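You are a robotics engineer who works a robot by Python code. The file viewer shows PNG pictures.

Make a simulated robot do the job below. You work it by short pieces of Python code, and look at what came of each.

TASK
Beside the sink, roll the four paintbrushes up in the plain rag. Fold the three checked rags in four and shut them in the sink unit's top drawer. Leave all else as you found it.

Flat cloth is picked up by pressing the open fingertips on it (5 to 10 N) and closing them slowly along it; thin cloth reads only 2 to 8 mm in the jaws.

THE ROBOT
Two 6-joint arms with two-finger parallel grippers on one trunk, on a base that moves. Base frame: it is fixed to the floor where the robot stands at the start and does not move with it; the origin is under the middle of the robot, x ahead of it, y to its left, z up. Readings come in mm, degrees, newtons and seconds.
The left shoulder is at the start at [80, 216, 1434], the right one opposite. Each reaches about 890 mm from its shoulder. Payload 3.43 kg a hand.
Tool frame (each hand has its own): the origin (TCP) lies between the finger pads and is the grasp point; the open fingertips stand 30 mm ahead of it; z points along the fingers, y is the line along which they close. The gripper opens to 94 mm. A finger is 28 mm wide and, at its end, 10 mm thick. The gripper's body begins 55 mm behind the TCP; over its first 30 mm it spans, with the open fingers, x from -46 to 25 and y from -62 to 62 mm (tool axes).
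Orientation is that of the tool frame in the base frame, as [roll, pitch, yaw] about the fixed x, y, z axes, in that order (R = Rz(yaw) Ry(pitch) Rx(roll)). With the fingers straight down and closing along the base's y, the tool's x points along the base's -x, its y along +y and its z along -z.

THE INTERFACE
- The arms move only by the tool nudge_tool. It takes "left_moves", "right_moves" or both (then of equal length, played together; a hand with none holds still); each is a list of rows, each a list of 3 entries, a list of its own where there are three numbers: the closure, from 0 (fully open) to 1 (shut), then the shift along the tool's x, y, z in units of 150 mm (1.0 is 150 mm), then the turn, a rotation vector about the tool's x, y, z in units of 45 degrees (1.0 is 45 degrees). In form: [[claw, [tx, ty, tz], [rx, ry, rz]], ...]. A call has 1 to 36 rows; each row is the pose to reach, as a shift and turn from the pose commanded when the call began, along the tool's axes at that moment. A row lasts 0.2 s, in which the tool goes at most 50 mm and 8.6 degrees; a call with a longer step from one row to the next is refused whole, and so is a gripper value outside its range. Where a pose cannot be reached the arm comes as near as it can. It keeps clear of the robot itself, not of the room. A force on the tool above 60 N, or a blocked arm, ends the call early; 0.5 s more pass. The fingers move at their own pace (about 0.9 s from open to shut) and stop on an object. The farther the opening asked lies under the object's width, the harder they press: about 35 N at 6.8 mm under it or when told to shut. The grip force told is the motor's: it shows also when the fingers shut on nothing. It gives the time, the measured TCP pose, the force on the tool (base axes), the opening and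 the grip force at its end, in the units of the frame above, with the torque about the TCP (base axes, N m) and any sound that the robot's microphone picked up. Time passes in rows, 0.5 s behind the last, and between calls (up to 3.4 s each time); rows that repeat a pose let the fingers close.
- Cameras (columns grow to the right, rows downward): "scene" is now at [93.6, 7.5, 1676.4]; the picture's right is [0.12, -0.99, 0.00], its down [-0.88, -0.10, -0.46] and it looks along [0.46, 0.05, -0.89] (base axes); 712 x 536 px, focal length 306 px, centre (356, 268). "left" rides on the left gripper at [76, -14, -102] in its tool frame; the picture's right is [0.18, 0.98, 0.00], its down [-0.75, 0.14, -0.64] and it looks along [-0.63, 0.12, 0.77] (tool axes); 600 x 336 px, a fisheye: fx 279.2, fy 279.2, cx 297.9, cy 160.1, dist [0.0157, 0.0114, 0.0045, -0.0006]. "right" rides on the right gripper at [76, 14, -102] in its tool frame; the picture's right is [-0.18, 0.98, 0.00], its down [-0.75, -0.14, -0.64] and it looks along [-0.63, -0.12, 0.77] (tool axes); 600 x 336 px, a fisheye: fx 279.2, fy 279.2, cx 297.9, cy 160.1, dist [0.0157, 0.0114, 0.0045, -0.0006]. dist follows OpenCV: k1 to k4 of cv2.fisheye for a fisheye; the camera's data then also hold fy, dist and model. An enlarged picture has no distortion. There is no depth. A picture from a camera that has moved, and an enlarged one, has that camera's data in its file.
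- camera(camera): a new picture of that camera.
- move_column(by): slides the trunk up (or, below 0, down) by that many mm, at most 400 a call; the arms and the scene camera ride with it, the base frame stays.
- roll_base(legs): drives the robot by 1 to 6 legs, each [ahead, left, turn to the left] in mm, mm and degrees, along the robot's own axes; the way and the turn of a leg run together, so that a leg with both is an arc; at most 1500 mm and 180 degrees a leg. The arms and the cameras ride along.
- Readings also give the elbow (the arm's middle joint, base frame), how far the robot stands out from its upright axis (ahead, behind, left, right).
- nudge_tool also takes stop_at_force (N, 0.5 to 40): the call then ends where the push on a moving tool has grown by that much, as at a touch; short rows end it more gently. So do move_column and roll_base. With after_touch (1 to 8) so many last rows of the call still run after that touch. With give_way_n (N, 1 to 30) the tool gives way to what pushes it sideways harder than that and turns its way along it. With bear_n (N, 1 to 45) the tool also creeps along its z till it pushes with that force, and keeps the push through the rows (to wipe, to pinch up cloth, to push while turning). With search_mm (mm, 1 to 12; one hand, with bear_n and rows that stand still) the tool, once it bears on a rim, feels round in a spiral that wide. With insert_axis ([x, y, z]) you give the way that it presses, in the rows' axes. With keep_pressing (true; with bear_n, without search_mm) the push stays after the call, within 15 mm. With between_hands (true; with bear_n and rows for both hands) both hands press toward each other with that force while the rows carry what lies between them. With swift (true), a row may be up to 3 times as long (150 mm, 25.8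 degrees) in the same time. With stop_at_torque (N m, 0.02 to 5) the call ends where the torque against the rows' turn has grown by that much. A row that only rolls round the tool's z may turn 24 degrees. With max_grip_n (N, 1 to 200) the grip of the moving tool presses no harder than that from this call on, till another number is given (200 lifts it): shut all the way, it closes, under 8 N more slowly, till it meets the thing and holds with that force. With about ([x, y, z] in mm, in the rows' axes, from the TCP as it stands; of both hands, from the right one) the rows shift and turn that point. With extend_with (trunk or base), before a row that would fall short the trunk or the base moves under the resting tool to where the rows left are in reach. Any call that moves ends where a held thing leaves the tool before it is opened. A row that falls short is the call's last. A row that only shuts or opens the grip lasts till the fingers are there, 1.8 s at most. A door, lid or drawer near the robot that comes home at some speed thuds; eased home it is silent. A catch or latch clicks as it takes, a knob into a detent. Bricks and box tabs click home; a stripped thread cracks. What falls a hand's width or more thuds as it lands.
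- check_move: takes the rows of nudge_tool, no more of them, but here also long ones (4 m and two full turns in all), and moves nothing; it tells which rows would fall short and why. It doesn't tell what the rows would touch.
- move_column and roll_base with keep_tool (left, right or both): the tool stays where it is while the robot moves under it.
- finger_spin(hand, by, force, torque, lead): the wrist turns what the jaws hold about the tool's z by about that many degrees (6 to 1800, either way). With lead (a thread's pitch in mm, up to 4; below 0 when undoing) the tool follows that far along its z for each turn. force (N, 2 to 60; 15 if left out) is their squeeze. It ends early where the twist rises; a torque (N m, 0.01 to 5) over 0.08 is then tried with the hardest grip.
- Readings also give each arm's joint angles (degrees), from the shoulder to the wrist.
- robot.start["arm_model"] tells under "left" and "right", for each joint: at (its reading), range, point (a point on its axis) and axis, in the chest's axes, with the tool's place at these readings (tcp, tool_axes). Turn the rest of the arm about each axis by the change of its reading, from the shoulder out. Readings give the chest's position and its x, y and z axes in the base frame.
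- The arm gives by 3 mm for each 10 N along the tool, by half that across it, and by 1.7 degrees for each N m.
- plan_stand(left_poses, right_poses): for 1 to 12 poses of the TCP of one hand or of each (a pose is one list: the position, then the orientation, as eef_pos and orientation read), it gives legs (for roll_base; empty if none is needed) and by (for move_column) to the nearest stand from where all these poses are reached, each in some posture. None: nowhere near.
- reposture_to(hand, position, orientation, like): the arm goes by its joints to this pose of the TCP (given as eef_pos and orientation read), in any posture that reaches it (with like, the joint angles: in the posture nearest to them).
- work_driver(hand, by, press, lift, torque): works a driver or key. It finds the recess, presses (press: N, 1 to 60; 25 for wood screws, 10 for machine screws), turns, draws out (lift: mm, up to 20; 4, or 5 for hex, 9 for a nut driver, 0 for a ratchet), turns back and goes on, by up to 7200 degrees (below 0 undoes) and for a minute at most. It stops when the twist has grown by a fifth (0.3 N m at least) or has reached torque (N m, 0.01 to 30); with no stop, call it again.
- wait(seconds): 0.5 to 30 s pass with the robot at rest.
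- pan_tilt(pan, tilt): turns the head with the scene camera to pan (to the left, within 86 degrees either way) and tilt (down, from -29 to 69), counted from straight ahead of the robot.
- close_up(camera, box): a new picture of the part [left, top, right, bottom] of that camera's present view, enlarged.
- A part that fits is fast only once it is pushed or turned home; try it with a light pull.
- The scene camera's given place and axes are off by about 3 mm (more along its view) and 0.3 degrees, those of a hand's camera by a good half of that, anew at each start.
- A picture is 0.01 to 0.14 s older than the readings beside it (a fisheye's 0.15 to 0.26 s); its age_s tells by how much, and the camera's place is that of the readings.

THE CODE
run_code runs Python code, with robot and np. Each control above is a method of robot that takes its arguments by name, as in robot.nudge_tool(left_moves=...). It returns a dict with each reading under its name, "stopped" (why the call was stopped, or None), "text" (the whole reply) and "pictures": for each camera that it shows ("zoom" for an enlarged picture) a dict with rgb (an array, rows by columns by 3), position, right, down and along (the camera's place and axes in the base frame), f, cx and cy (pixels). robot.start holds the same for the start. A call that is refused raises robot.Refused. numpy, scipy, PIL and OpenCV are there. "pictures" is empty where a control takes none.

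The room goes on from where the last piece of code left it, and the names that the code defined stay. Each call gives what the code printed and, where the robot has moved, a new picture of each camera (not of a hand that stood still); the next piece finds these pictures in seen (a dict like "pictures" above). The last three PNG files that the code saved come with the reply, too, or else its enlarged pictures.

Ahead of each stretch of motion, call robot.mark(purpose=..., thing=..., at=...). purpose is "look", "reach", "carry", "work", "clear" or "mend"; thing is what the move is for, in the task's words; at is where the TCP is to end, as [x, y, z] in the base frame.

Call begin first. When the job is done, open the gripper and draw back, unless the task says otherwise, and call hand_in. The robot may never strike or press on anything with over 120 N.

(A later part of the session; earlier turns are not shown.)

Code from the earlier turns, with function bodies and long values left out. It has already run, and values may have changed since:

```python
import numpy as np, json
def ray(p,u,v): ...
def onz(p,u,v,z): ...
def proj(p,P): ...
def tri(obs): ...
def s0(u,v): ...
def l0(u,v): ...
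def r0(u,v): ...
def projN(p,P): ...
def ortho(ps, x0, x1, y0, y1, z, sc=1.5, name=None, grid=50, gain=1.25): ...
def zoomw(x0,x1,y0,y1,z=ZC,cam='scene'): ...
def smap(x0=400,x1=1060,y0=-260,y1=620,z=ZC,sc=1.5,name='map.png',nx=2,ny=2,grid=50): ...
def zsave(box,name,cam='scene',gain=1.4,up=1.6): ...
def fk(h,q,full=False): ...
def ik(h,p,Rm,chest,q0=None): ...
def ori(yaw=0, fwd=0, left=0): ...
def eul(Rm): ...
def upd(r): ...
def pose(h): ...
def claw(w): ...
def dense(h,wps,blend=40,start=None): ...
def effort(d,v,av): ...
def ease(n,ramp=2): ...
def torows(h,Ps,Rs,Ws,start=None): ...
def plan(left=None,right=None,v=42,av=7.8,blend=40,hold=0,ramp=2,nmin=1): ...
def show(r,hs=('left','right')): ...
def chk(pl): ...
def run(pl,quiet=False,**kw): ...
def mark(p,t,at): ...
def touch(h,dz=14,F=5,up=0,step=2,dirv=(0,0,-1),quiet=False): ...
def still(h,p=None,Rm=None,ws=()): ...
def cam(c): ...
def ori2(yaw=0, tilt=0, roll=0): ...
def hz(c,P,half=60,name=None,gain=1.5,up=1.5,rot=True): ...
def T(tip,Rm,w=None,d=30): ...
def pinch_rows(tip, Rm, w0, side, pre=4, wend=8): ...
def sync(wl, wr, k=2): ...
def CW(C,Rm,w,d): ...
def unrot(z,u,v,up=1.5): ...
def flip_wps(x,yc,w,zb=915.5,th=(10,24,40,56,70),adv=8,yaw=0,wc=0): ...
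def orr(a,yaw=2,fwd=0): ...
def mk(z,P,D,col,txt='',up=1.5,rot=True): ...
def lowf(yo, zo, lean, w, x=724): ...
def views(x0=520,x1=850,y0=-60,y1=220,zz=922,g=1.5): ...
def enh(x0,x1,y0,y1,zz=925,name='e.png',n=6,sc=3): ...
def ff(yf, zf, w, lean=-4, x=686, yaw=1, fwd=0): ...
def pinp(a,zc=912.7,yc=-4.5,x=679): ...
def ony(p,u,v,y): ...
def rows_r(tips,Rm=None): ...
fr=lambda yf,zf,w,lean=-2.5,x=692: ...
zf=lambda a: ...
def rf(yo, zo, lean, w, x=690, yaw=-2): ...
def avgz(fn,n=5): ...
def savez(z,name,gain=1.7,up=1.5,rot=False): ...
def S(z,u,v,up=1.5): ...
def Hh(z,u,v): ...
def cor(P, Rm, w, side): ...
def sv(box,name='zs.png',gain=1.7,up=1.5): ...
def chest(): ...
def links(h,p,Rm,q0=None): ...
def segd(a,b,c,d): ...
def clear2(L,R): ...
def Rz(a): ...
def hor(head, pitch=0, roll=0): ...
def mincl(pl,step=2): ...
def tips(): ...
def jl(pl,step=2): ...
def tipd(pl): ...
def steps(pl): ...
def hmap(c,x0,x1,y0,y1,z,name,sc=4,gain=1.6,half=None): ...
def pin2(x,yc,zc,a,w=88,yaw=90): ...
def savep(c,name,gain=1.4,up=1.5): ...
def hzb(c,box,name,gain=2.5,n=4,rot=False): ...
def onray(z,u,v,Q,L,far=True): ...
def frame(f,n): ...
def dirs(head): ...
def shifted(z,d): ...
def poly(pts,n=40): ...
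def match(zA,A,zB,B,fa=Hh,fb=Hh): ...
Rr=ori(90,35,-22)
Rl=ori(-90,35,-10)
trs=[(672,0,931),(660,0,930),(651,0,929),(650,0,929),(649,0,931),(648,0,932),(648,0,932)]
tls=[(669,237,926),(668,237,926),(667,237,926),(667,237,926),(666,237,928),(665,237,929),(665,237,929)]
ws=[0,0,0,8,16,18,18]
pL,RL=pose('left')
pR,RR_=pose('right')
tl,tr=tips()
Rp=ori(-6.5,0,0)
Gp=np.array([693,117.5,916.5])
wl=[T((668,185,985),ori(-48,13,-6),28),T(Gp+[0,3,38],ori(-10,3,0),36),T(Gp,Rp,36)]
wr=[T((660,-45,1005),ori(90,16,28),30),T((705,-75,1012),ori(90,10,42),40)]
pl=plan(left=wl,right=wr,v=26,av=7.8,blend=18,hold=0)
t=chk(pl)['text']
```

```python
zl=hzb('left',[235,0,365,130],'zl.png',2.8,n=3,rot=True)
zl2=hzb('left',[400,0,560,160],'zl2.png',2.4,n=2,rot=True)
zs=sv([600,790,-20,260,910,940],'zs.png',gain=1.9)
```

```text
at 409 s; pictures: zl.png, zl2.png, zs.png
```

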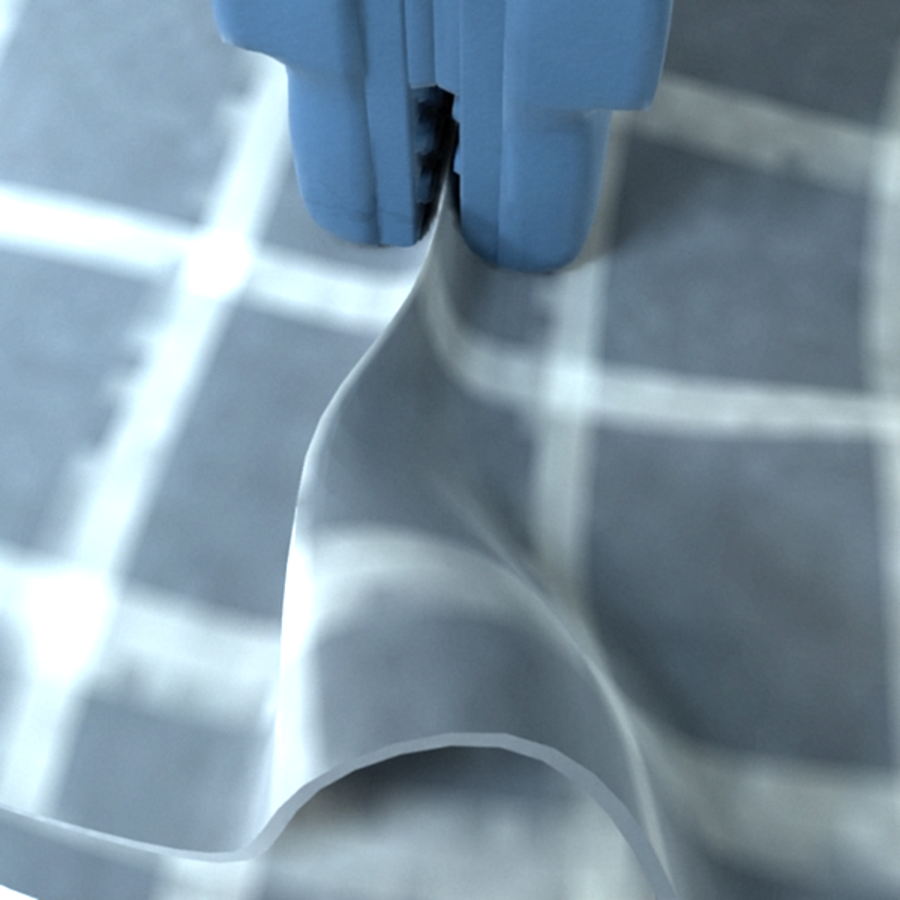

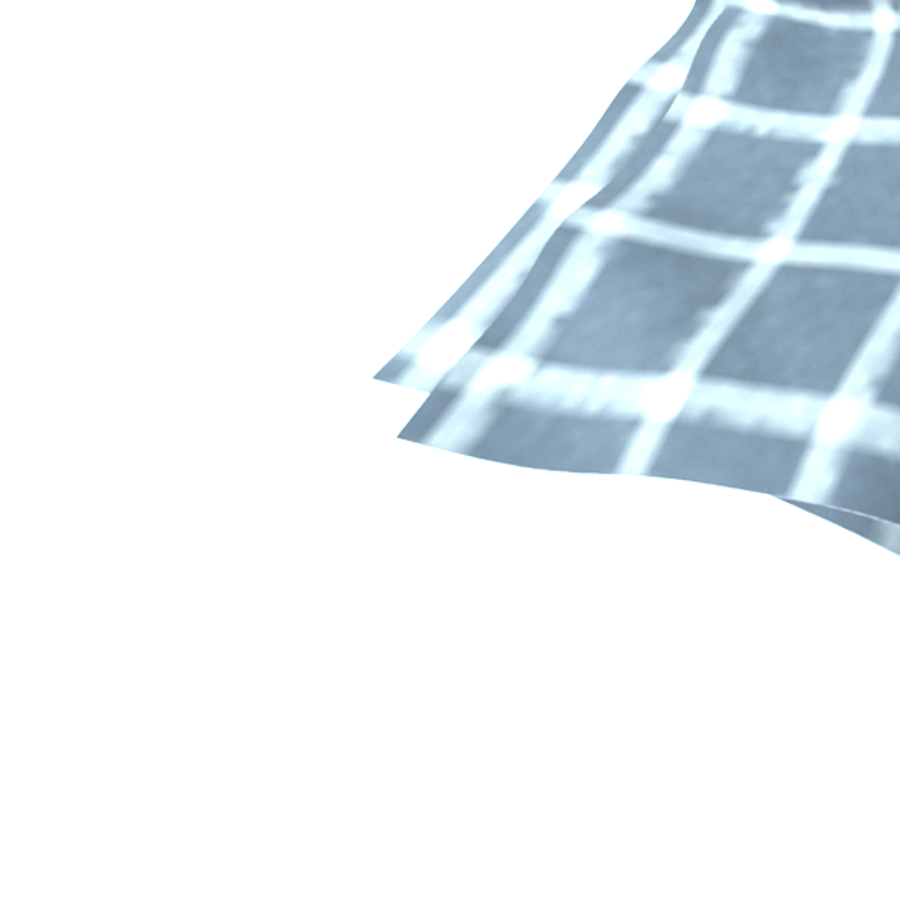

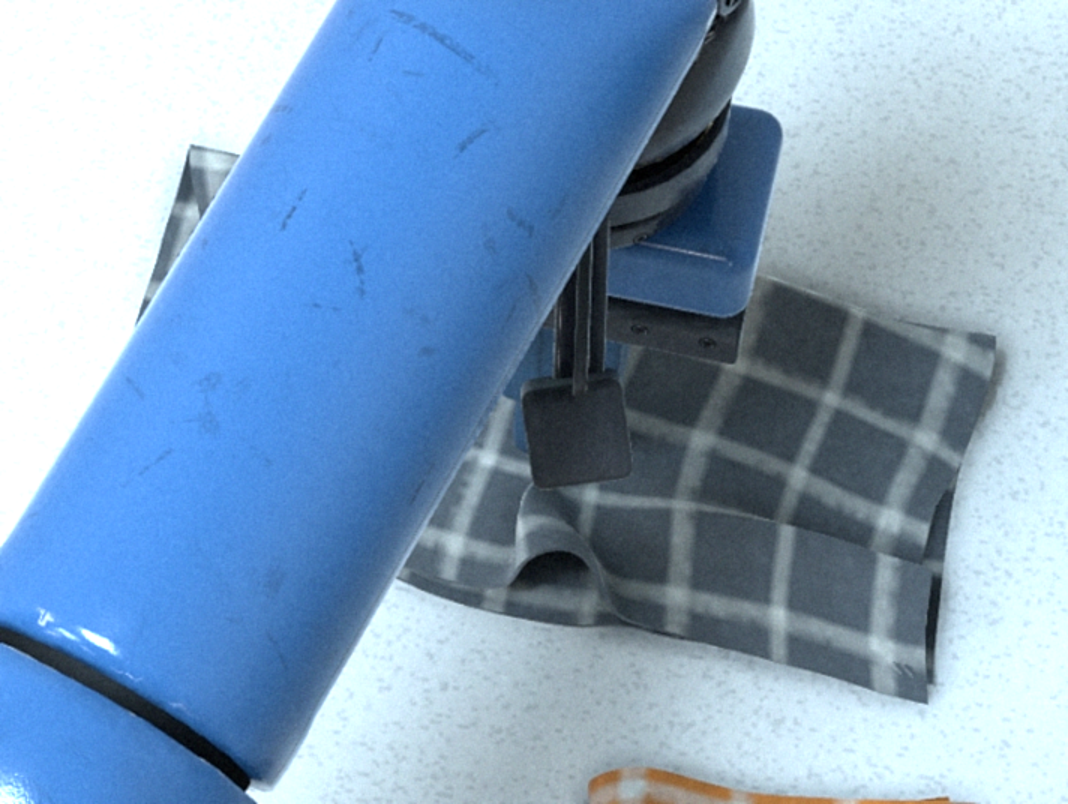

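```python
p,Rm=pose('left'); tp=p+30*Rm[:,2]
G2=np.array([720,115,916.5])
Ps=[p]*5+[p+[0,0,5],T((700,117,926),Rp)[0],T((712,116,928),Rp)[0],T(G2+[0,0,7],Rp)[0],T(G2,Rp)[0]]
Ws=[10,19,28,35,35,35,48,62,72,72]
pl={'left':(Ps,[Rp]*len(Ps),[float(w) for w in Ws])}
mark('mend','checked rag (grey): pinch both layers',Ps[-1])
r=run(pl)
zr=hz('right',G2,70,'zr.png',gain=2.0)
zs=sv([600,790,-20,260,910,940],'zs.png',gain=1.9)
```

```text
left: p=[719.7 114.9 943.6] z_axis=[   0.    0. -100.] y_axis=[11. 99.  0.] F=[-2.5, -0.1, -0.1] w=72.5 g=0.1 q=[-22.  29.   0.  70.  -0. -99.  16.]
  > left joints allow a turn about the tool's z of: [180.0, -150.0]
at 413 s; pictures: scene, left, zr.png, zs.png
```

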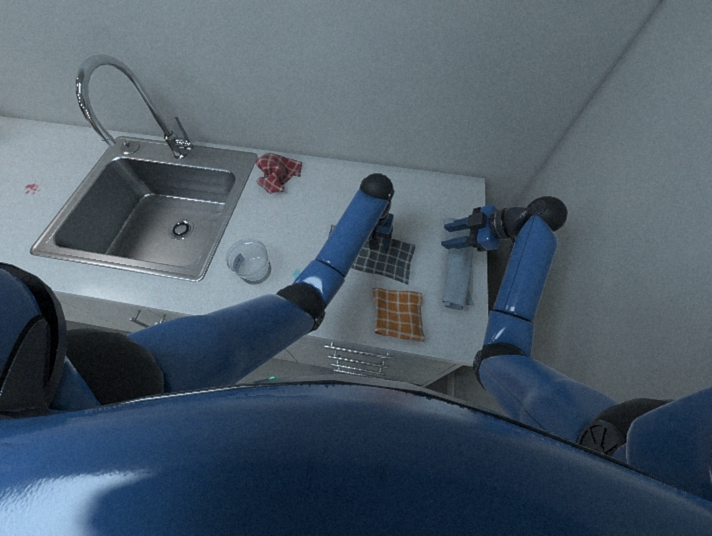

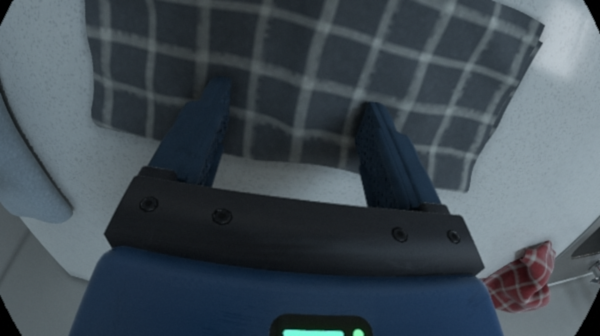

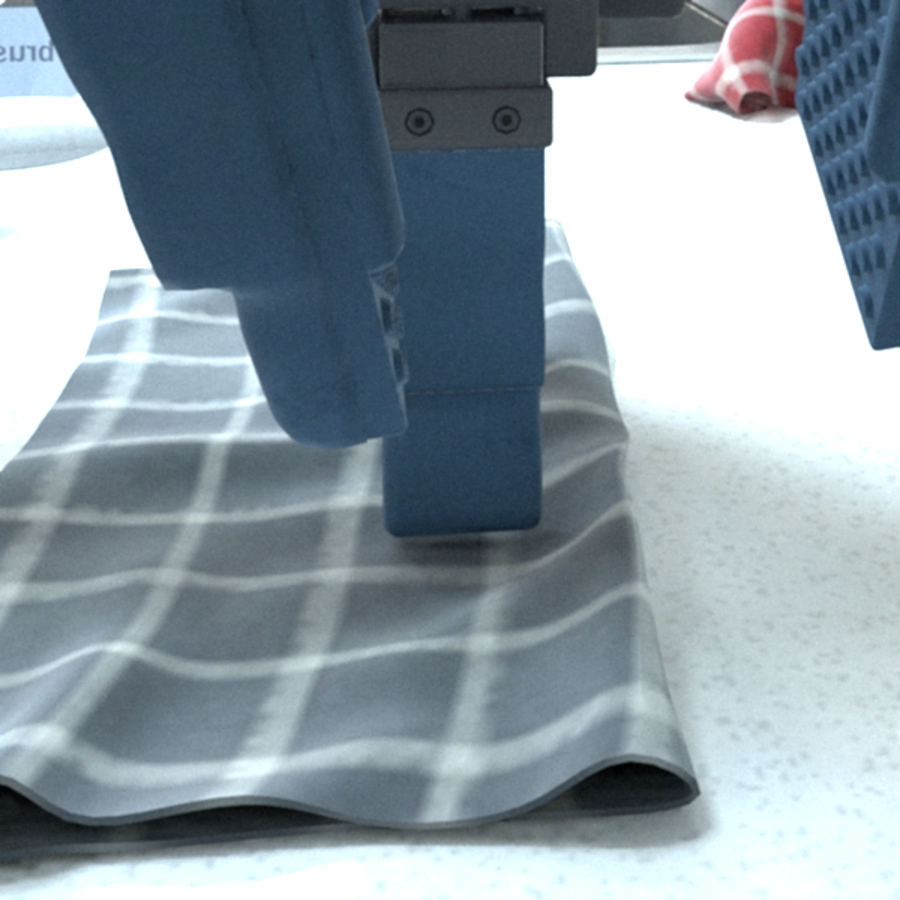

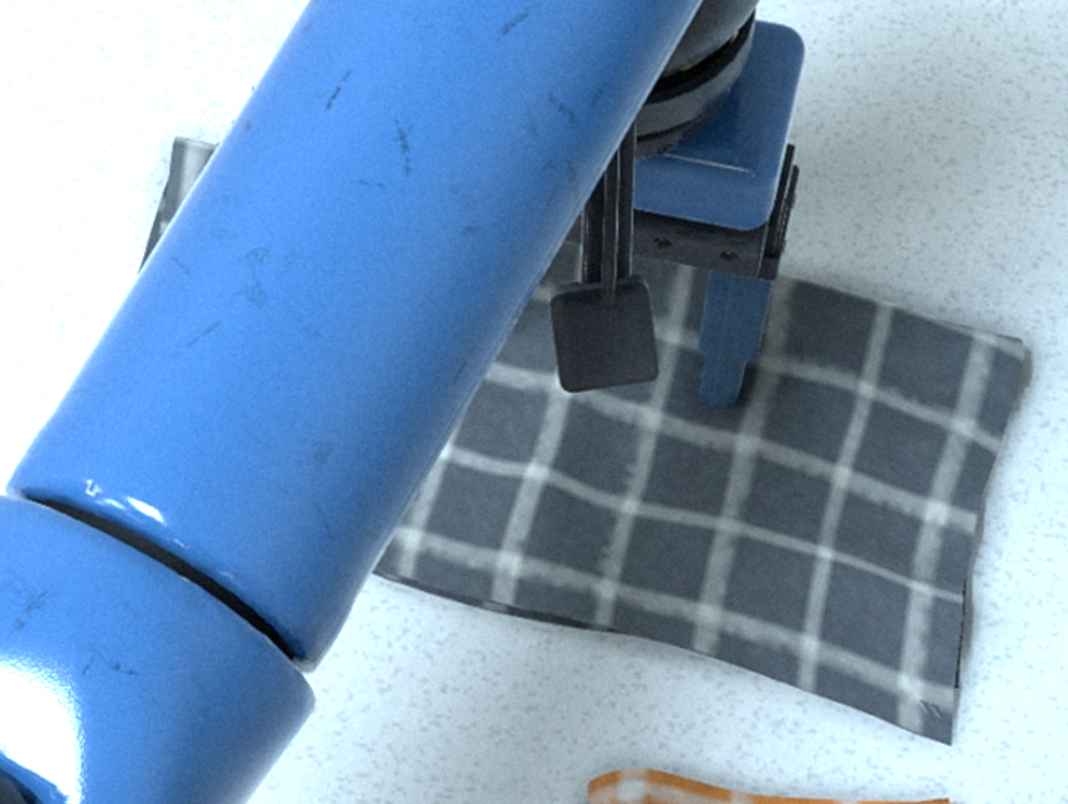

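```python
p,Rm=pose('left')
Ws=[72]*3+list(np.arange(67,7,-5.))+[0,0]
pl={'left':([p]*len(Ws),[Rm]*len(Ws),[float(w) for w in Ws])}
mark('work','checked rag (grey): pinch the midline',p)
r=run(pl,bear_n=9)
zr=hz('right',G2,70,'zr.png',gain=2.0)
zs=sv([600,790,-20,260,910,940],'zs.png',gain=1.9)
```

```text
left: p=[719.8 114.2 943.6] z_axis=[   0.   -0. -100.] y_axis=[11. 99.  0.] F=[-1.6, -0.2, 11.0] w=7.1 g=22.0 q=[-22.  30.   0.  69.   0. -99.  16.]
  > left joints allow a turn about the tool's z of: [180.0, -150.0]
at 420 s; pictures: scene, left, zr.png, zs.png
```

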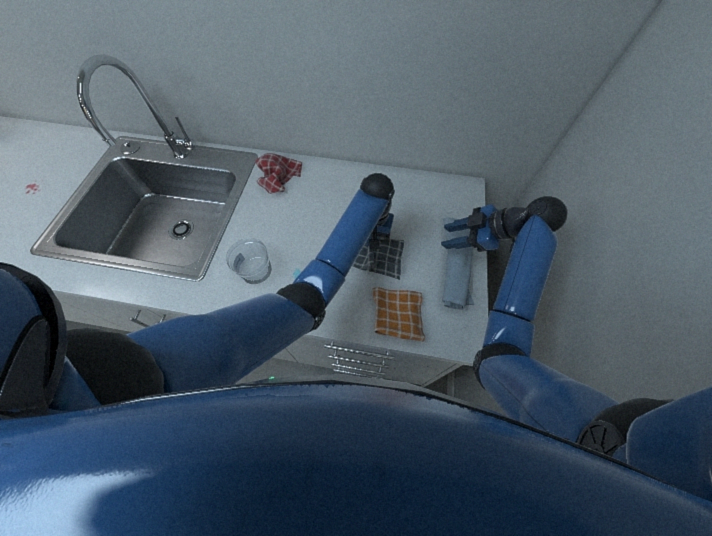

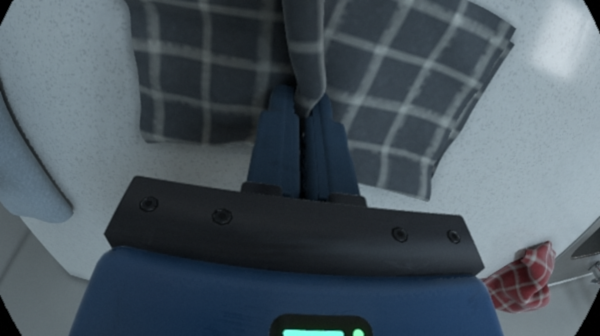

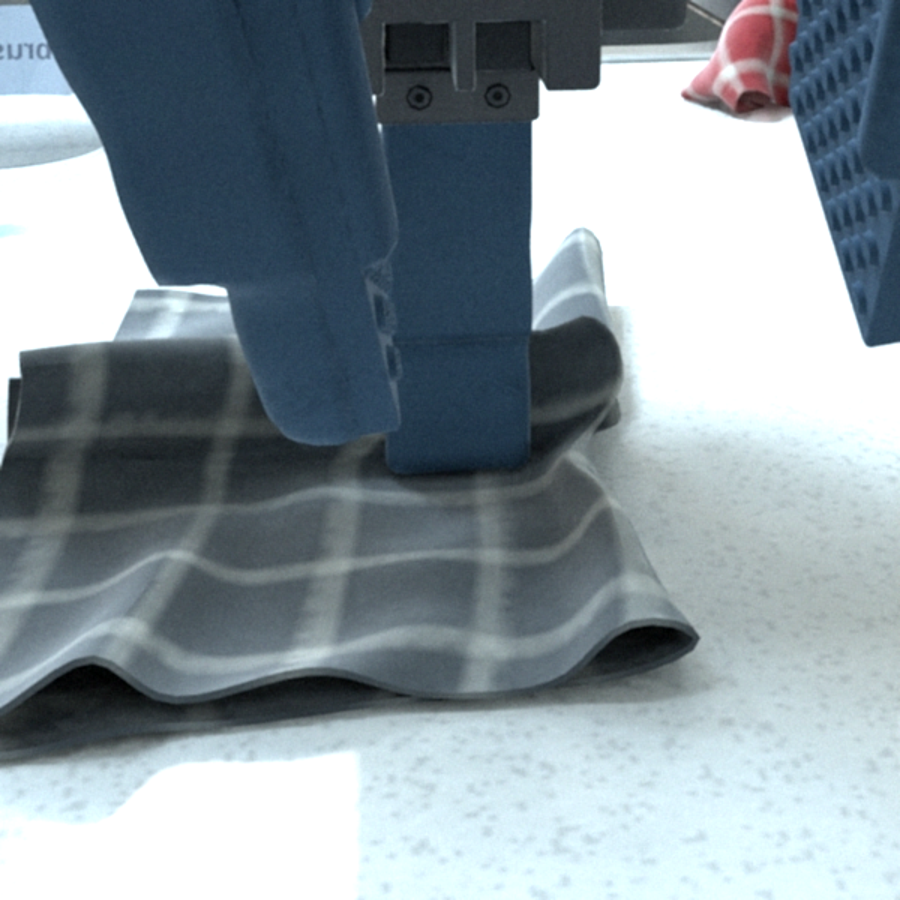

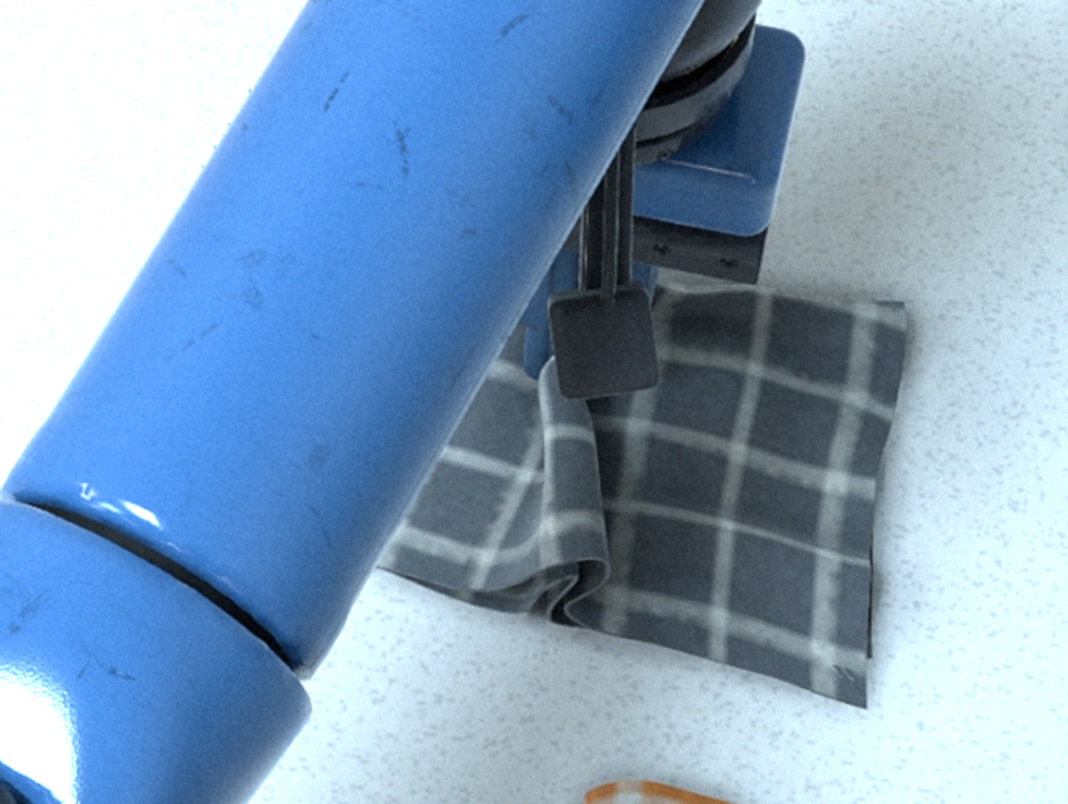

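```python
wl=[T((716,115,960),orr(-6,yaw=-6,fwd=3),0),T((690,116,1020),orr(-22,yaw=-4,fwd=10),0),T((610,116,1036),orr(-28,yaw=-1,fwd=12),0),T((552,112,1032),orr(-28,yaw=1,fwd=10),0)]
pl=plan(left=wl,v=20,av=5,blend=20,hold=1)
t=chk(pl)['text']; print(len(pl['left'][0]),t); jl(pl); print(mincl(pl)[0])
if 'every row' in t:
    mark('work','checked rag (grey): second fold',wl[-1][0])
    r=run(pl)
    zr=hz('right',[530,112,980],90,'zr.png',gain=2.0)
    zs=sv([440,620,40,200,910,1050],'zs.png',gain=1.9)
    zl=hz('left',[520,112,990],120,'zl.png',gain=2.0)
```

```text
16 every row is in reach
left [(71, 0, -99, 15, 0), (81, 4, -103, 15, 0), (92, 12, -105, 17, 0), (103, 20, -105, 20, 0), (112, 22, -106, 24, 0), (120, 24, -105, 27, 0), (126, 23, -106, 31, 0), (130, 23, -106, 32, 0), (130, 23, -106, 32, 0)]
[120, 132, 148, 147, 155, 168, 185, 197, 197]
 left: p=[ 546.7  126.7 1052.6] z_axis=[ 18. -46. -87.] y_axis=[ -1.  89. -46.] F=[0.1, 0.0, -0.2] w=3.8 g=20.4 q=[ -19.   -3.    0.  130.   23. -106.   32.]
  > left joints allow a turn about the tool's z of: [200.0, -140.0]
at 424 s; pictures: scene, left, zr.png, zs.png, zl.png
```

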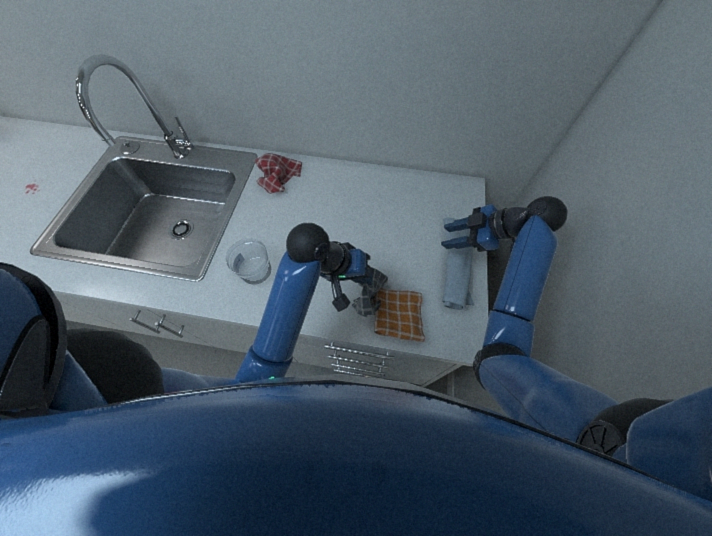

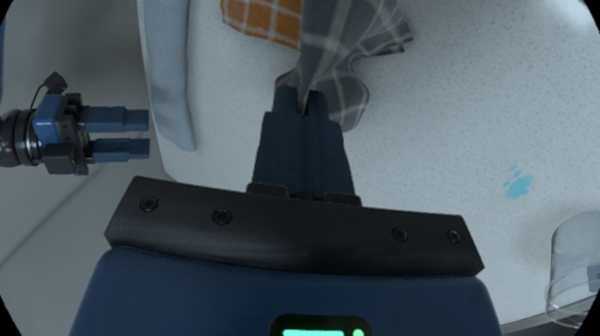

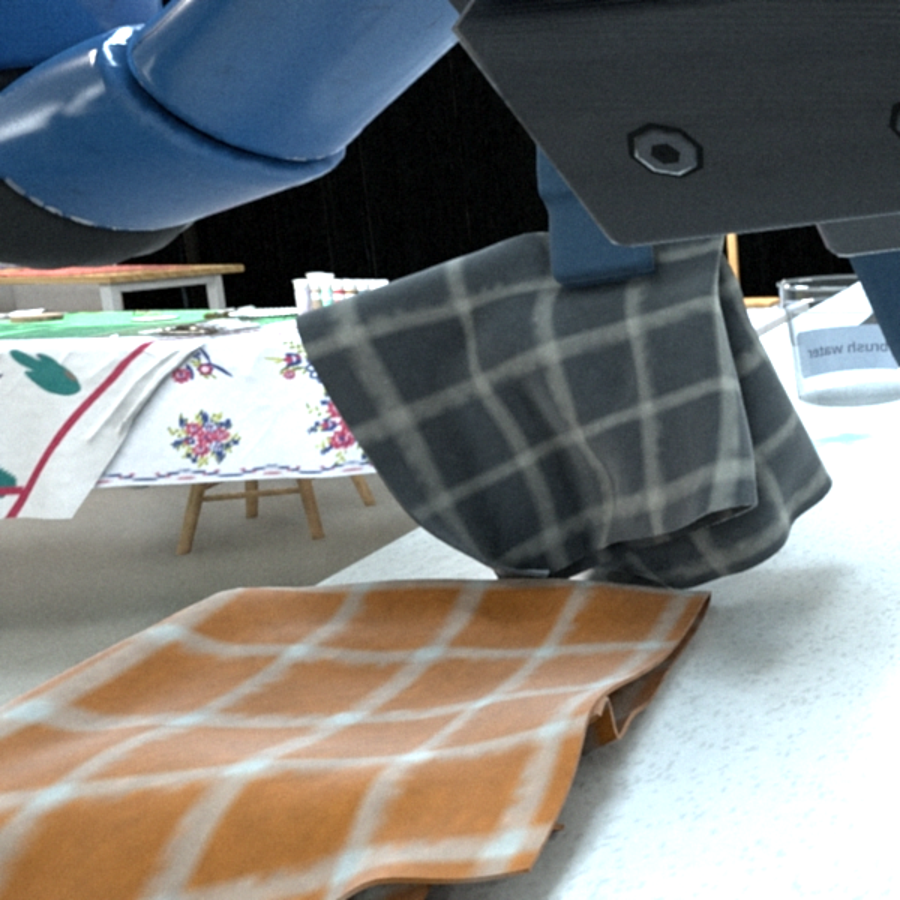

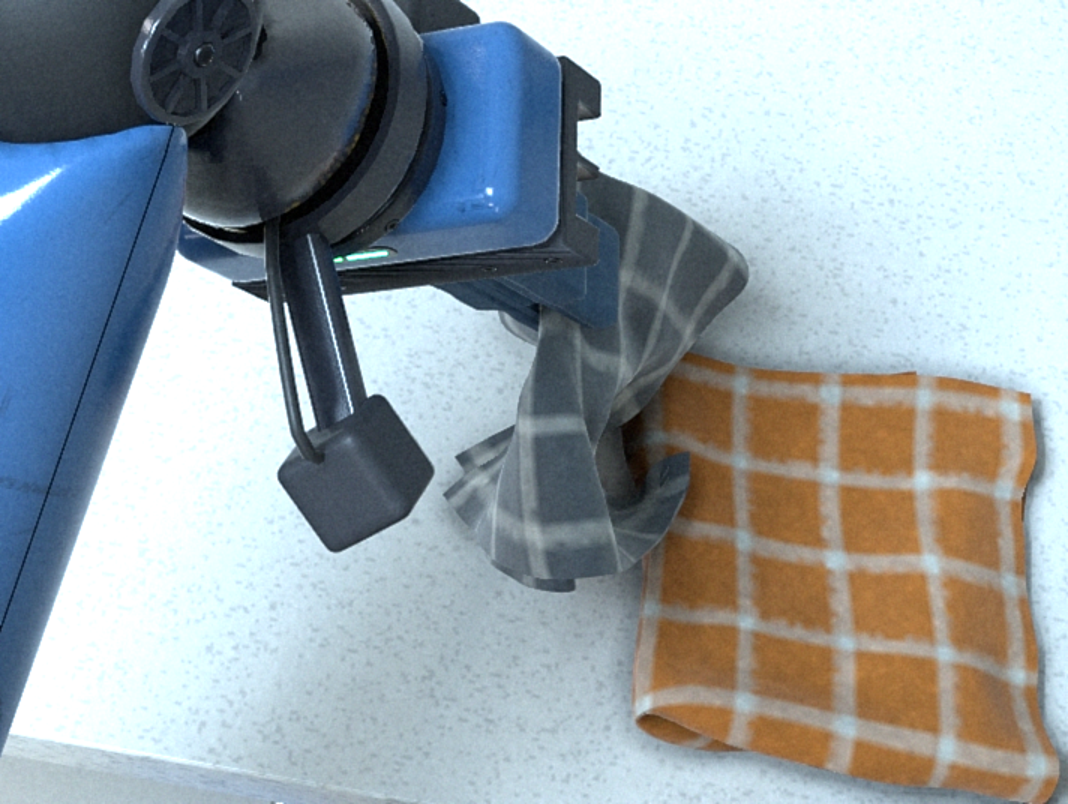

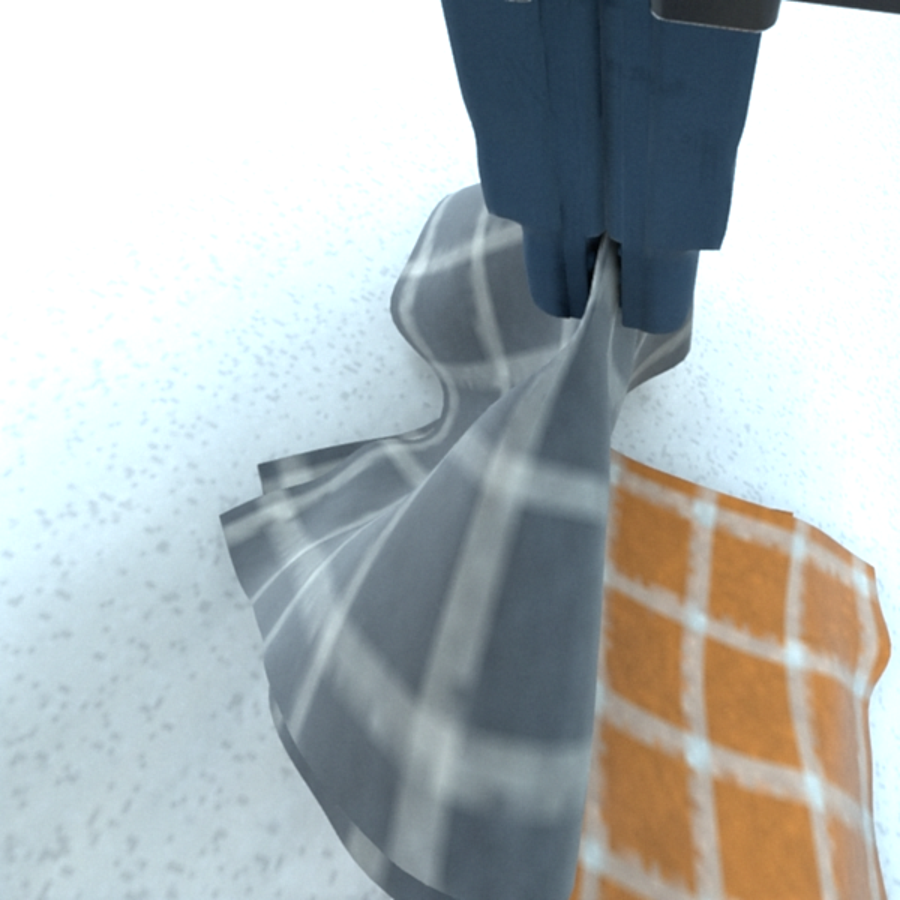

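```python
wl=[T((540,113,1040),orr(-35,yaw=1,fwd=22),0),T((546,124,1031),orr(-37,yaw=1,fwd=22),0),T((563,152,1009),orr(-40,yaw=1,fwd=21),0)]
pl=plan(left=wl,v=12,av=4,blend=8,hold=0)
t=chk(pl)['text']; print(len(pl['left'][0]),t); jl(pl)
if 'every row' in t:
    mark('carry','checked rag (grey), folded in four',T((580,224,929),orr(-45,yaw=1))[0])
    r=run(pl)
    zr=hz('right',[540,140,960],80,'zr.png',gain=2.0)
    zs=sv([450,630,50,210,910,1020],'zs.png',gain=1.9)
    zl=hz('left',[530,140,950],120,'zl.png',gain=2.0)
```

```text
10 every row is in reach
left [(130, 22, -104, 32, 0), (134, 22, -96, 33, 0), (136, 23, -87, 31, 0), (133, 28, -85, 26, 0), (130, 33, -85, 21, 0), (130, 33, -85, 20, 0)]
 left: p=[ 551.5  169.9 1030.3] z_axis=[ 37. -59. -72.] y_axis=[ -2.  77. -64.] F=[-0.5, -1.7, -1.0] w=3.6 g=20.3 q=[ -5. -15.   0. 130.  34. -86.  21.]
  > left joints allow a turn about the tool's z of: [190.0, -150.0]
at 427 s; pictures: scene, left, zr.png, zs.png, zl.png
```

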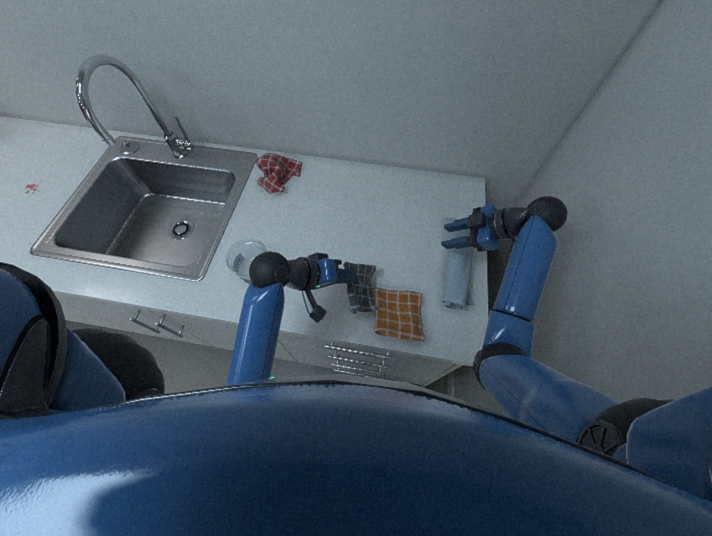

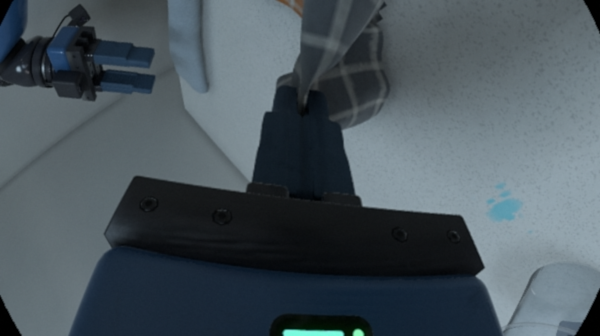

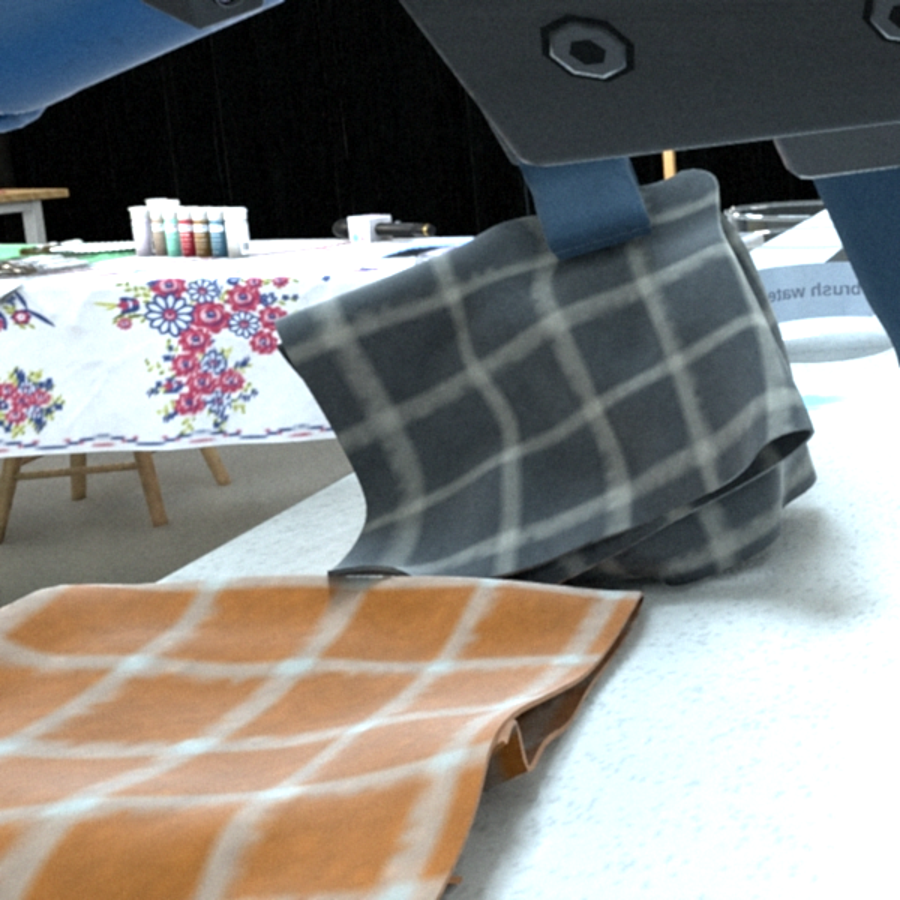

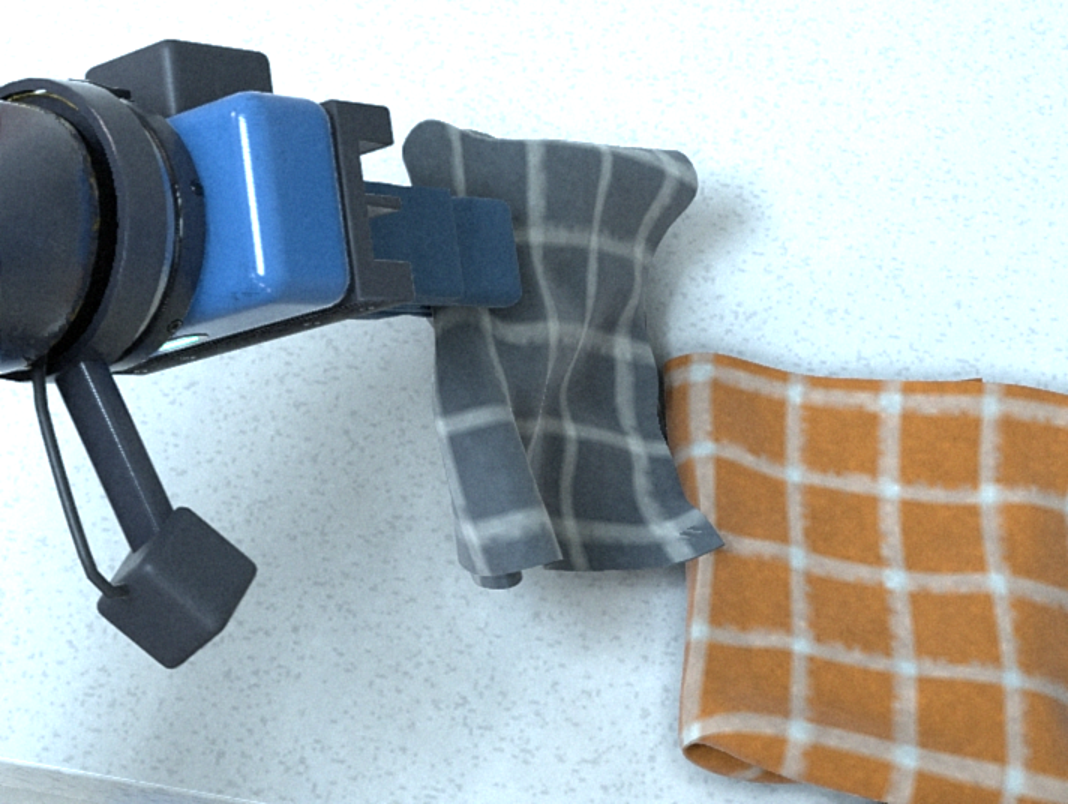

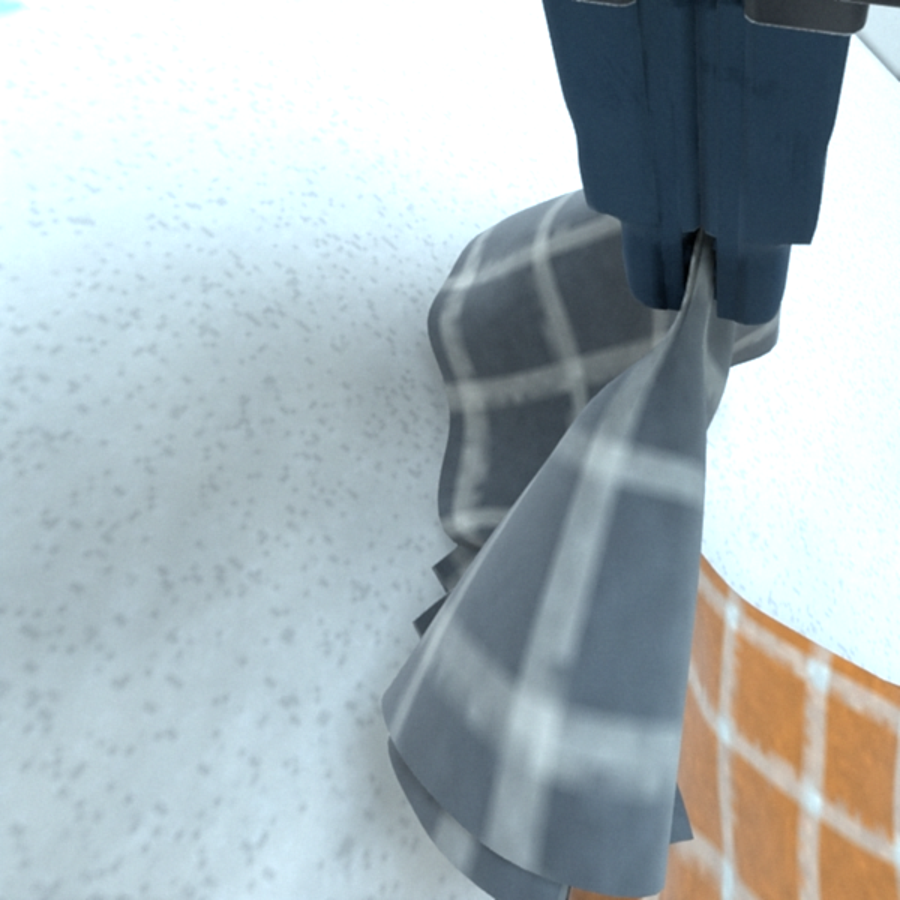

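```python
for nm,b in [('c1',(433,568)),('c2',(413,624)),('e1',(440,505)),('e2',(450,400)),('e3',(430,315)),('e4',(480,235))]:
    print(nm,[np.round(onz(zl,*unrot(zl,*b),z)) for z in (911,920,930)])
for a,b in [((722,572),(450,400)),((722,572),(445,290)),((722,572),(450,530)),((713,548),(472,392)),((713,548),(458,278)),((713,548),(465,522))]:
    X,e=tri([Hh(zr,*a),Hh(zl,*b)]); print(a,b,X.round(0),e)
```

```text
c1 [array([540., 137., 911.]), array([536., 140., 920.]), array([530., 143., 930.])]
c2 [array([529., 135., 911.]), array([525., 138., 920.]), array([520., 142., 930.])]
e1 [array([552., 142., 911.]), array([547., 145., 920.]), array([541., 148., 930.])]
e2 [array([575., 153., 911.]), array([569., 155., 920.]), array([561., 158., 930.])]
e3 [array([591., 170., 911.]), array([584., 171., 920.]), array([576., 173., 930.])]
e4 [array([624., 171., 911.]), array([616., 173., 920.]), array([606., 174., 930.])]
(722, 572) (450, 400) [588. 149. 895.] [1.0, 1.0]
(722, 572) (445, 290) [596. 164. 898.] [12.8, 12.8]
(722, 572) (450, 530) [577. 135. 893.] [16.1, 16.1]
(713, 548) (472, 392) [586. 148. 905.] [0.6, 0.6]
(713, 548) (458, 278) [593. 165. 908.] [13.1, 13.1]
(713, 548) (465, 522) [575. 135. 902.] [15.6, 15.6]
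at 427 s; pictures: none, as the robot has not moved
```

```python
wl=[T((564,152,1022),orr(-56,yaw=1,fwd=19),0),T((566,154,1020),orr(-78,yaw=1,fwd=14),0)]
pl=plan(left=wl,v=12,av=6,blend=8,hold=0)
t=chk(pl)['text']; print(len(pl['left'][0]),t); jl(pl)
q,e,L=links('left',wl[-1][0],wl[-1][1]); print([(np.round(a),np.round(b),r) for a,b,r in L])
if 'every row' in t:
    mark('mend','checked rag (grey): make both halves trail',wl[-1][0])
    r=run(pl)
    zr=hz('right',[550,130,970],80,'zr.png',gain=2.0)
    zs=sv([460,640,40,200,910,1030],'zs.png',gain=1.9)
    zl=hz('left',[550,130,950],130,'zl.png',gain=2.0)
```

```text
9 every row is in reach
left [(129, 36, -85, 20, 0), (126, 48, -85, 16, 0), (120, 60, -85, 11, 0), (112, 71, -87, 6, 0), (107, 78, -88, 3, 0), (107, 78, -88, 3, 0)]
[(array([ 230.,  315., 1434.]), array([ 193.,  306., 1071.]), 55), (array([ 193.,  306., 1071.]), array([ 505.,  376., 1067.]), 45), (array([ 505.,  376., 1067.]), array([ 540.,  248., 1040.]), 50), (array([ 540.,  248., 1040.]), array([ 566.,  154., 1020.]), 22), (array([ 458.,  259., 1043.]), array([ 462.,  269., 1045.]), 22)]
 left: p=[ 558.   182.4 1026.6] z_axis=[ 26. -95. -20.] y_axis=[ -0.  20. -98.] F=[-0.9, -0.4, 0.8] w=3.6 g=19.3 q=[ 13. -12.   0. 108.  78. -89.   3.]
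  > left joints allow a turn about the tool's z of: [170.0, -160.0]
at 429 s; pictures: scene, left, zr.png, zs.png, zl.png
```

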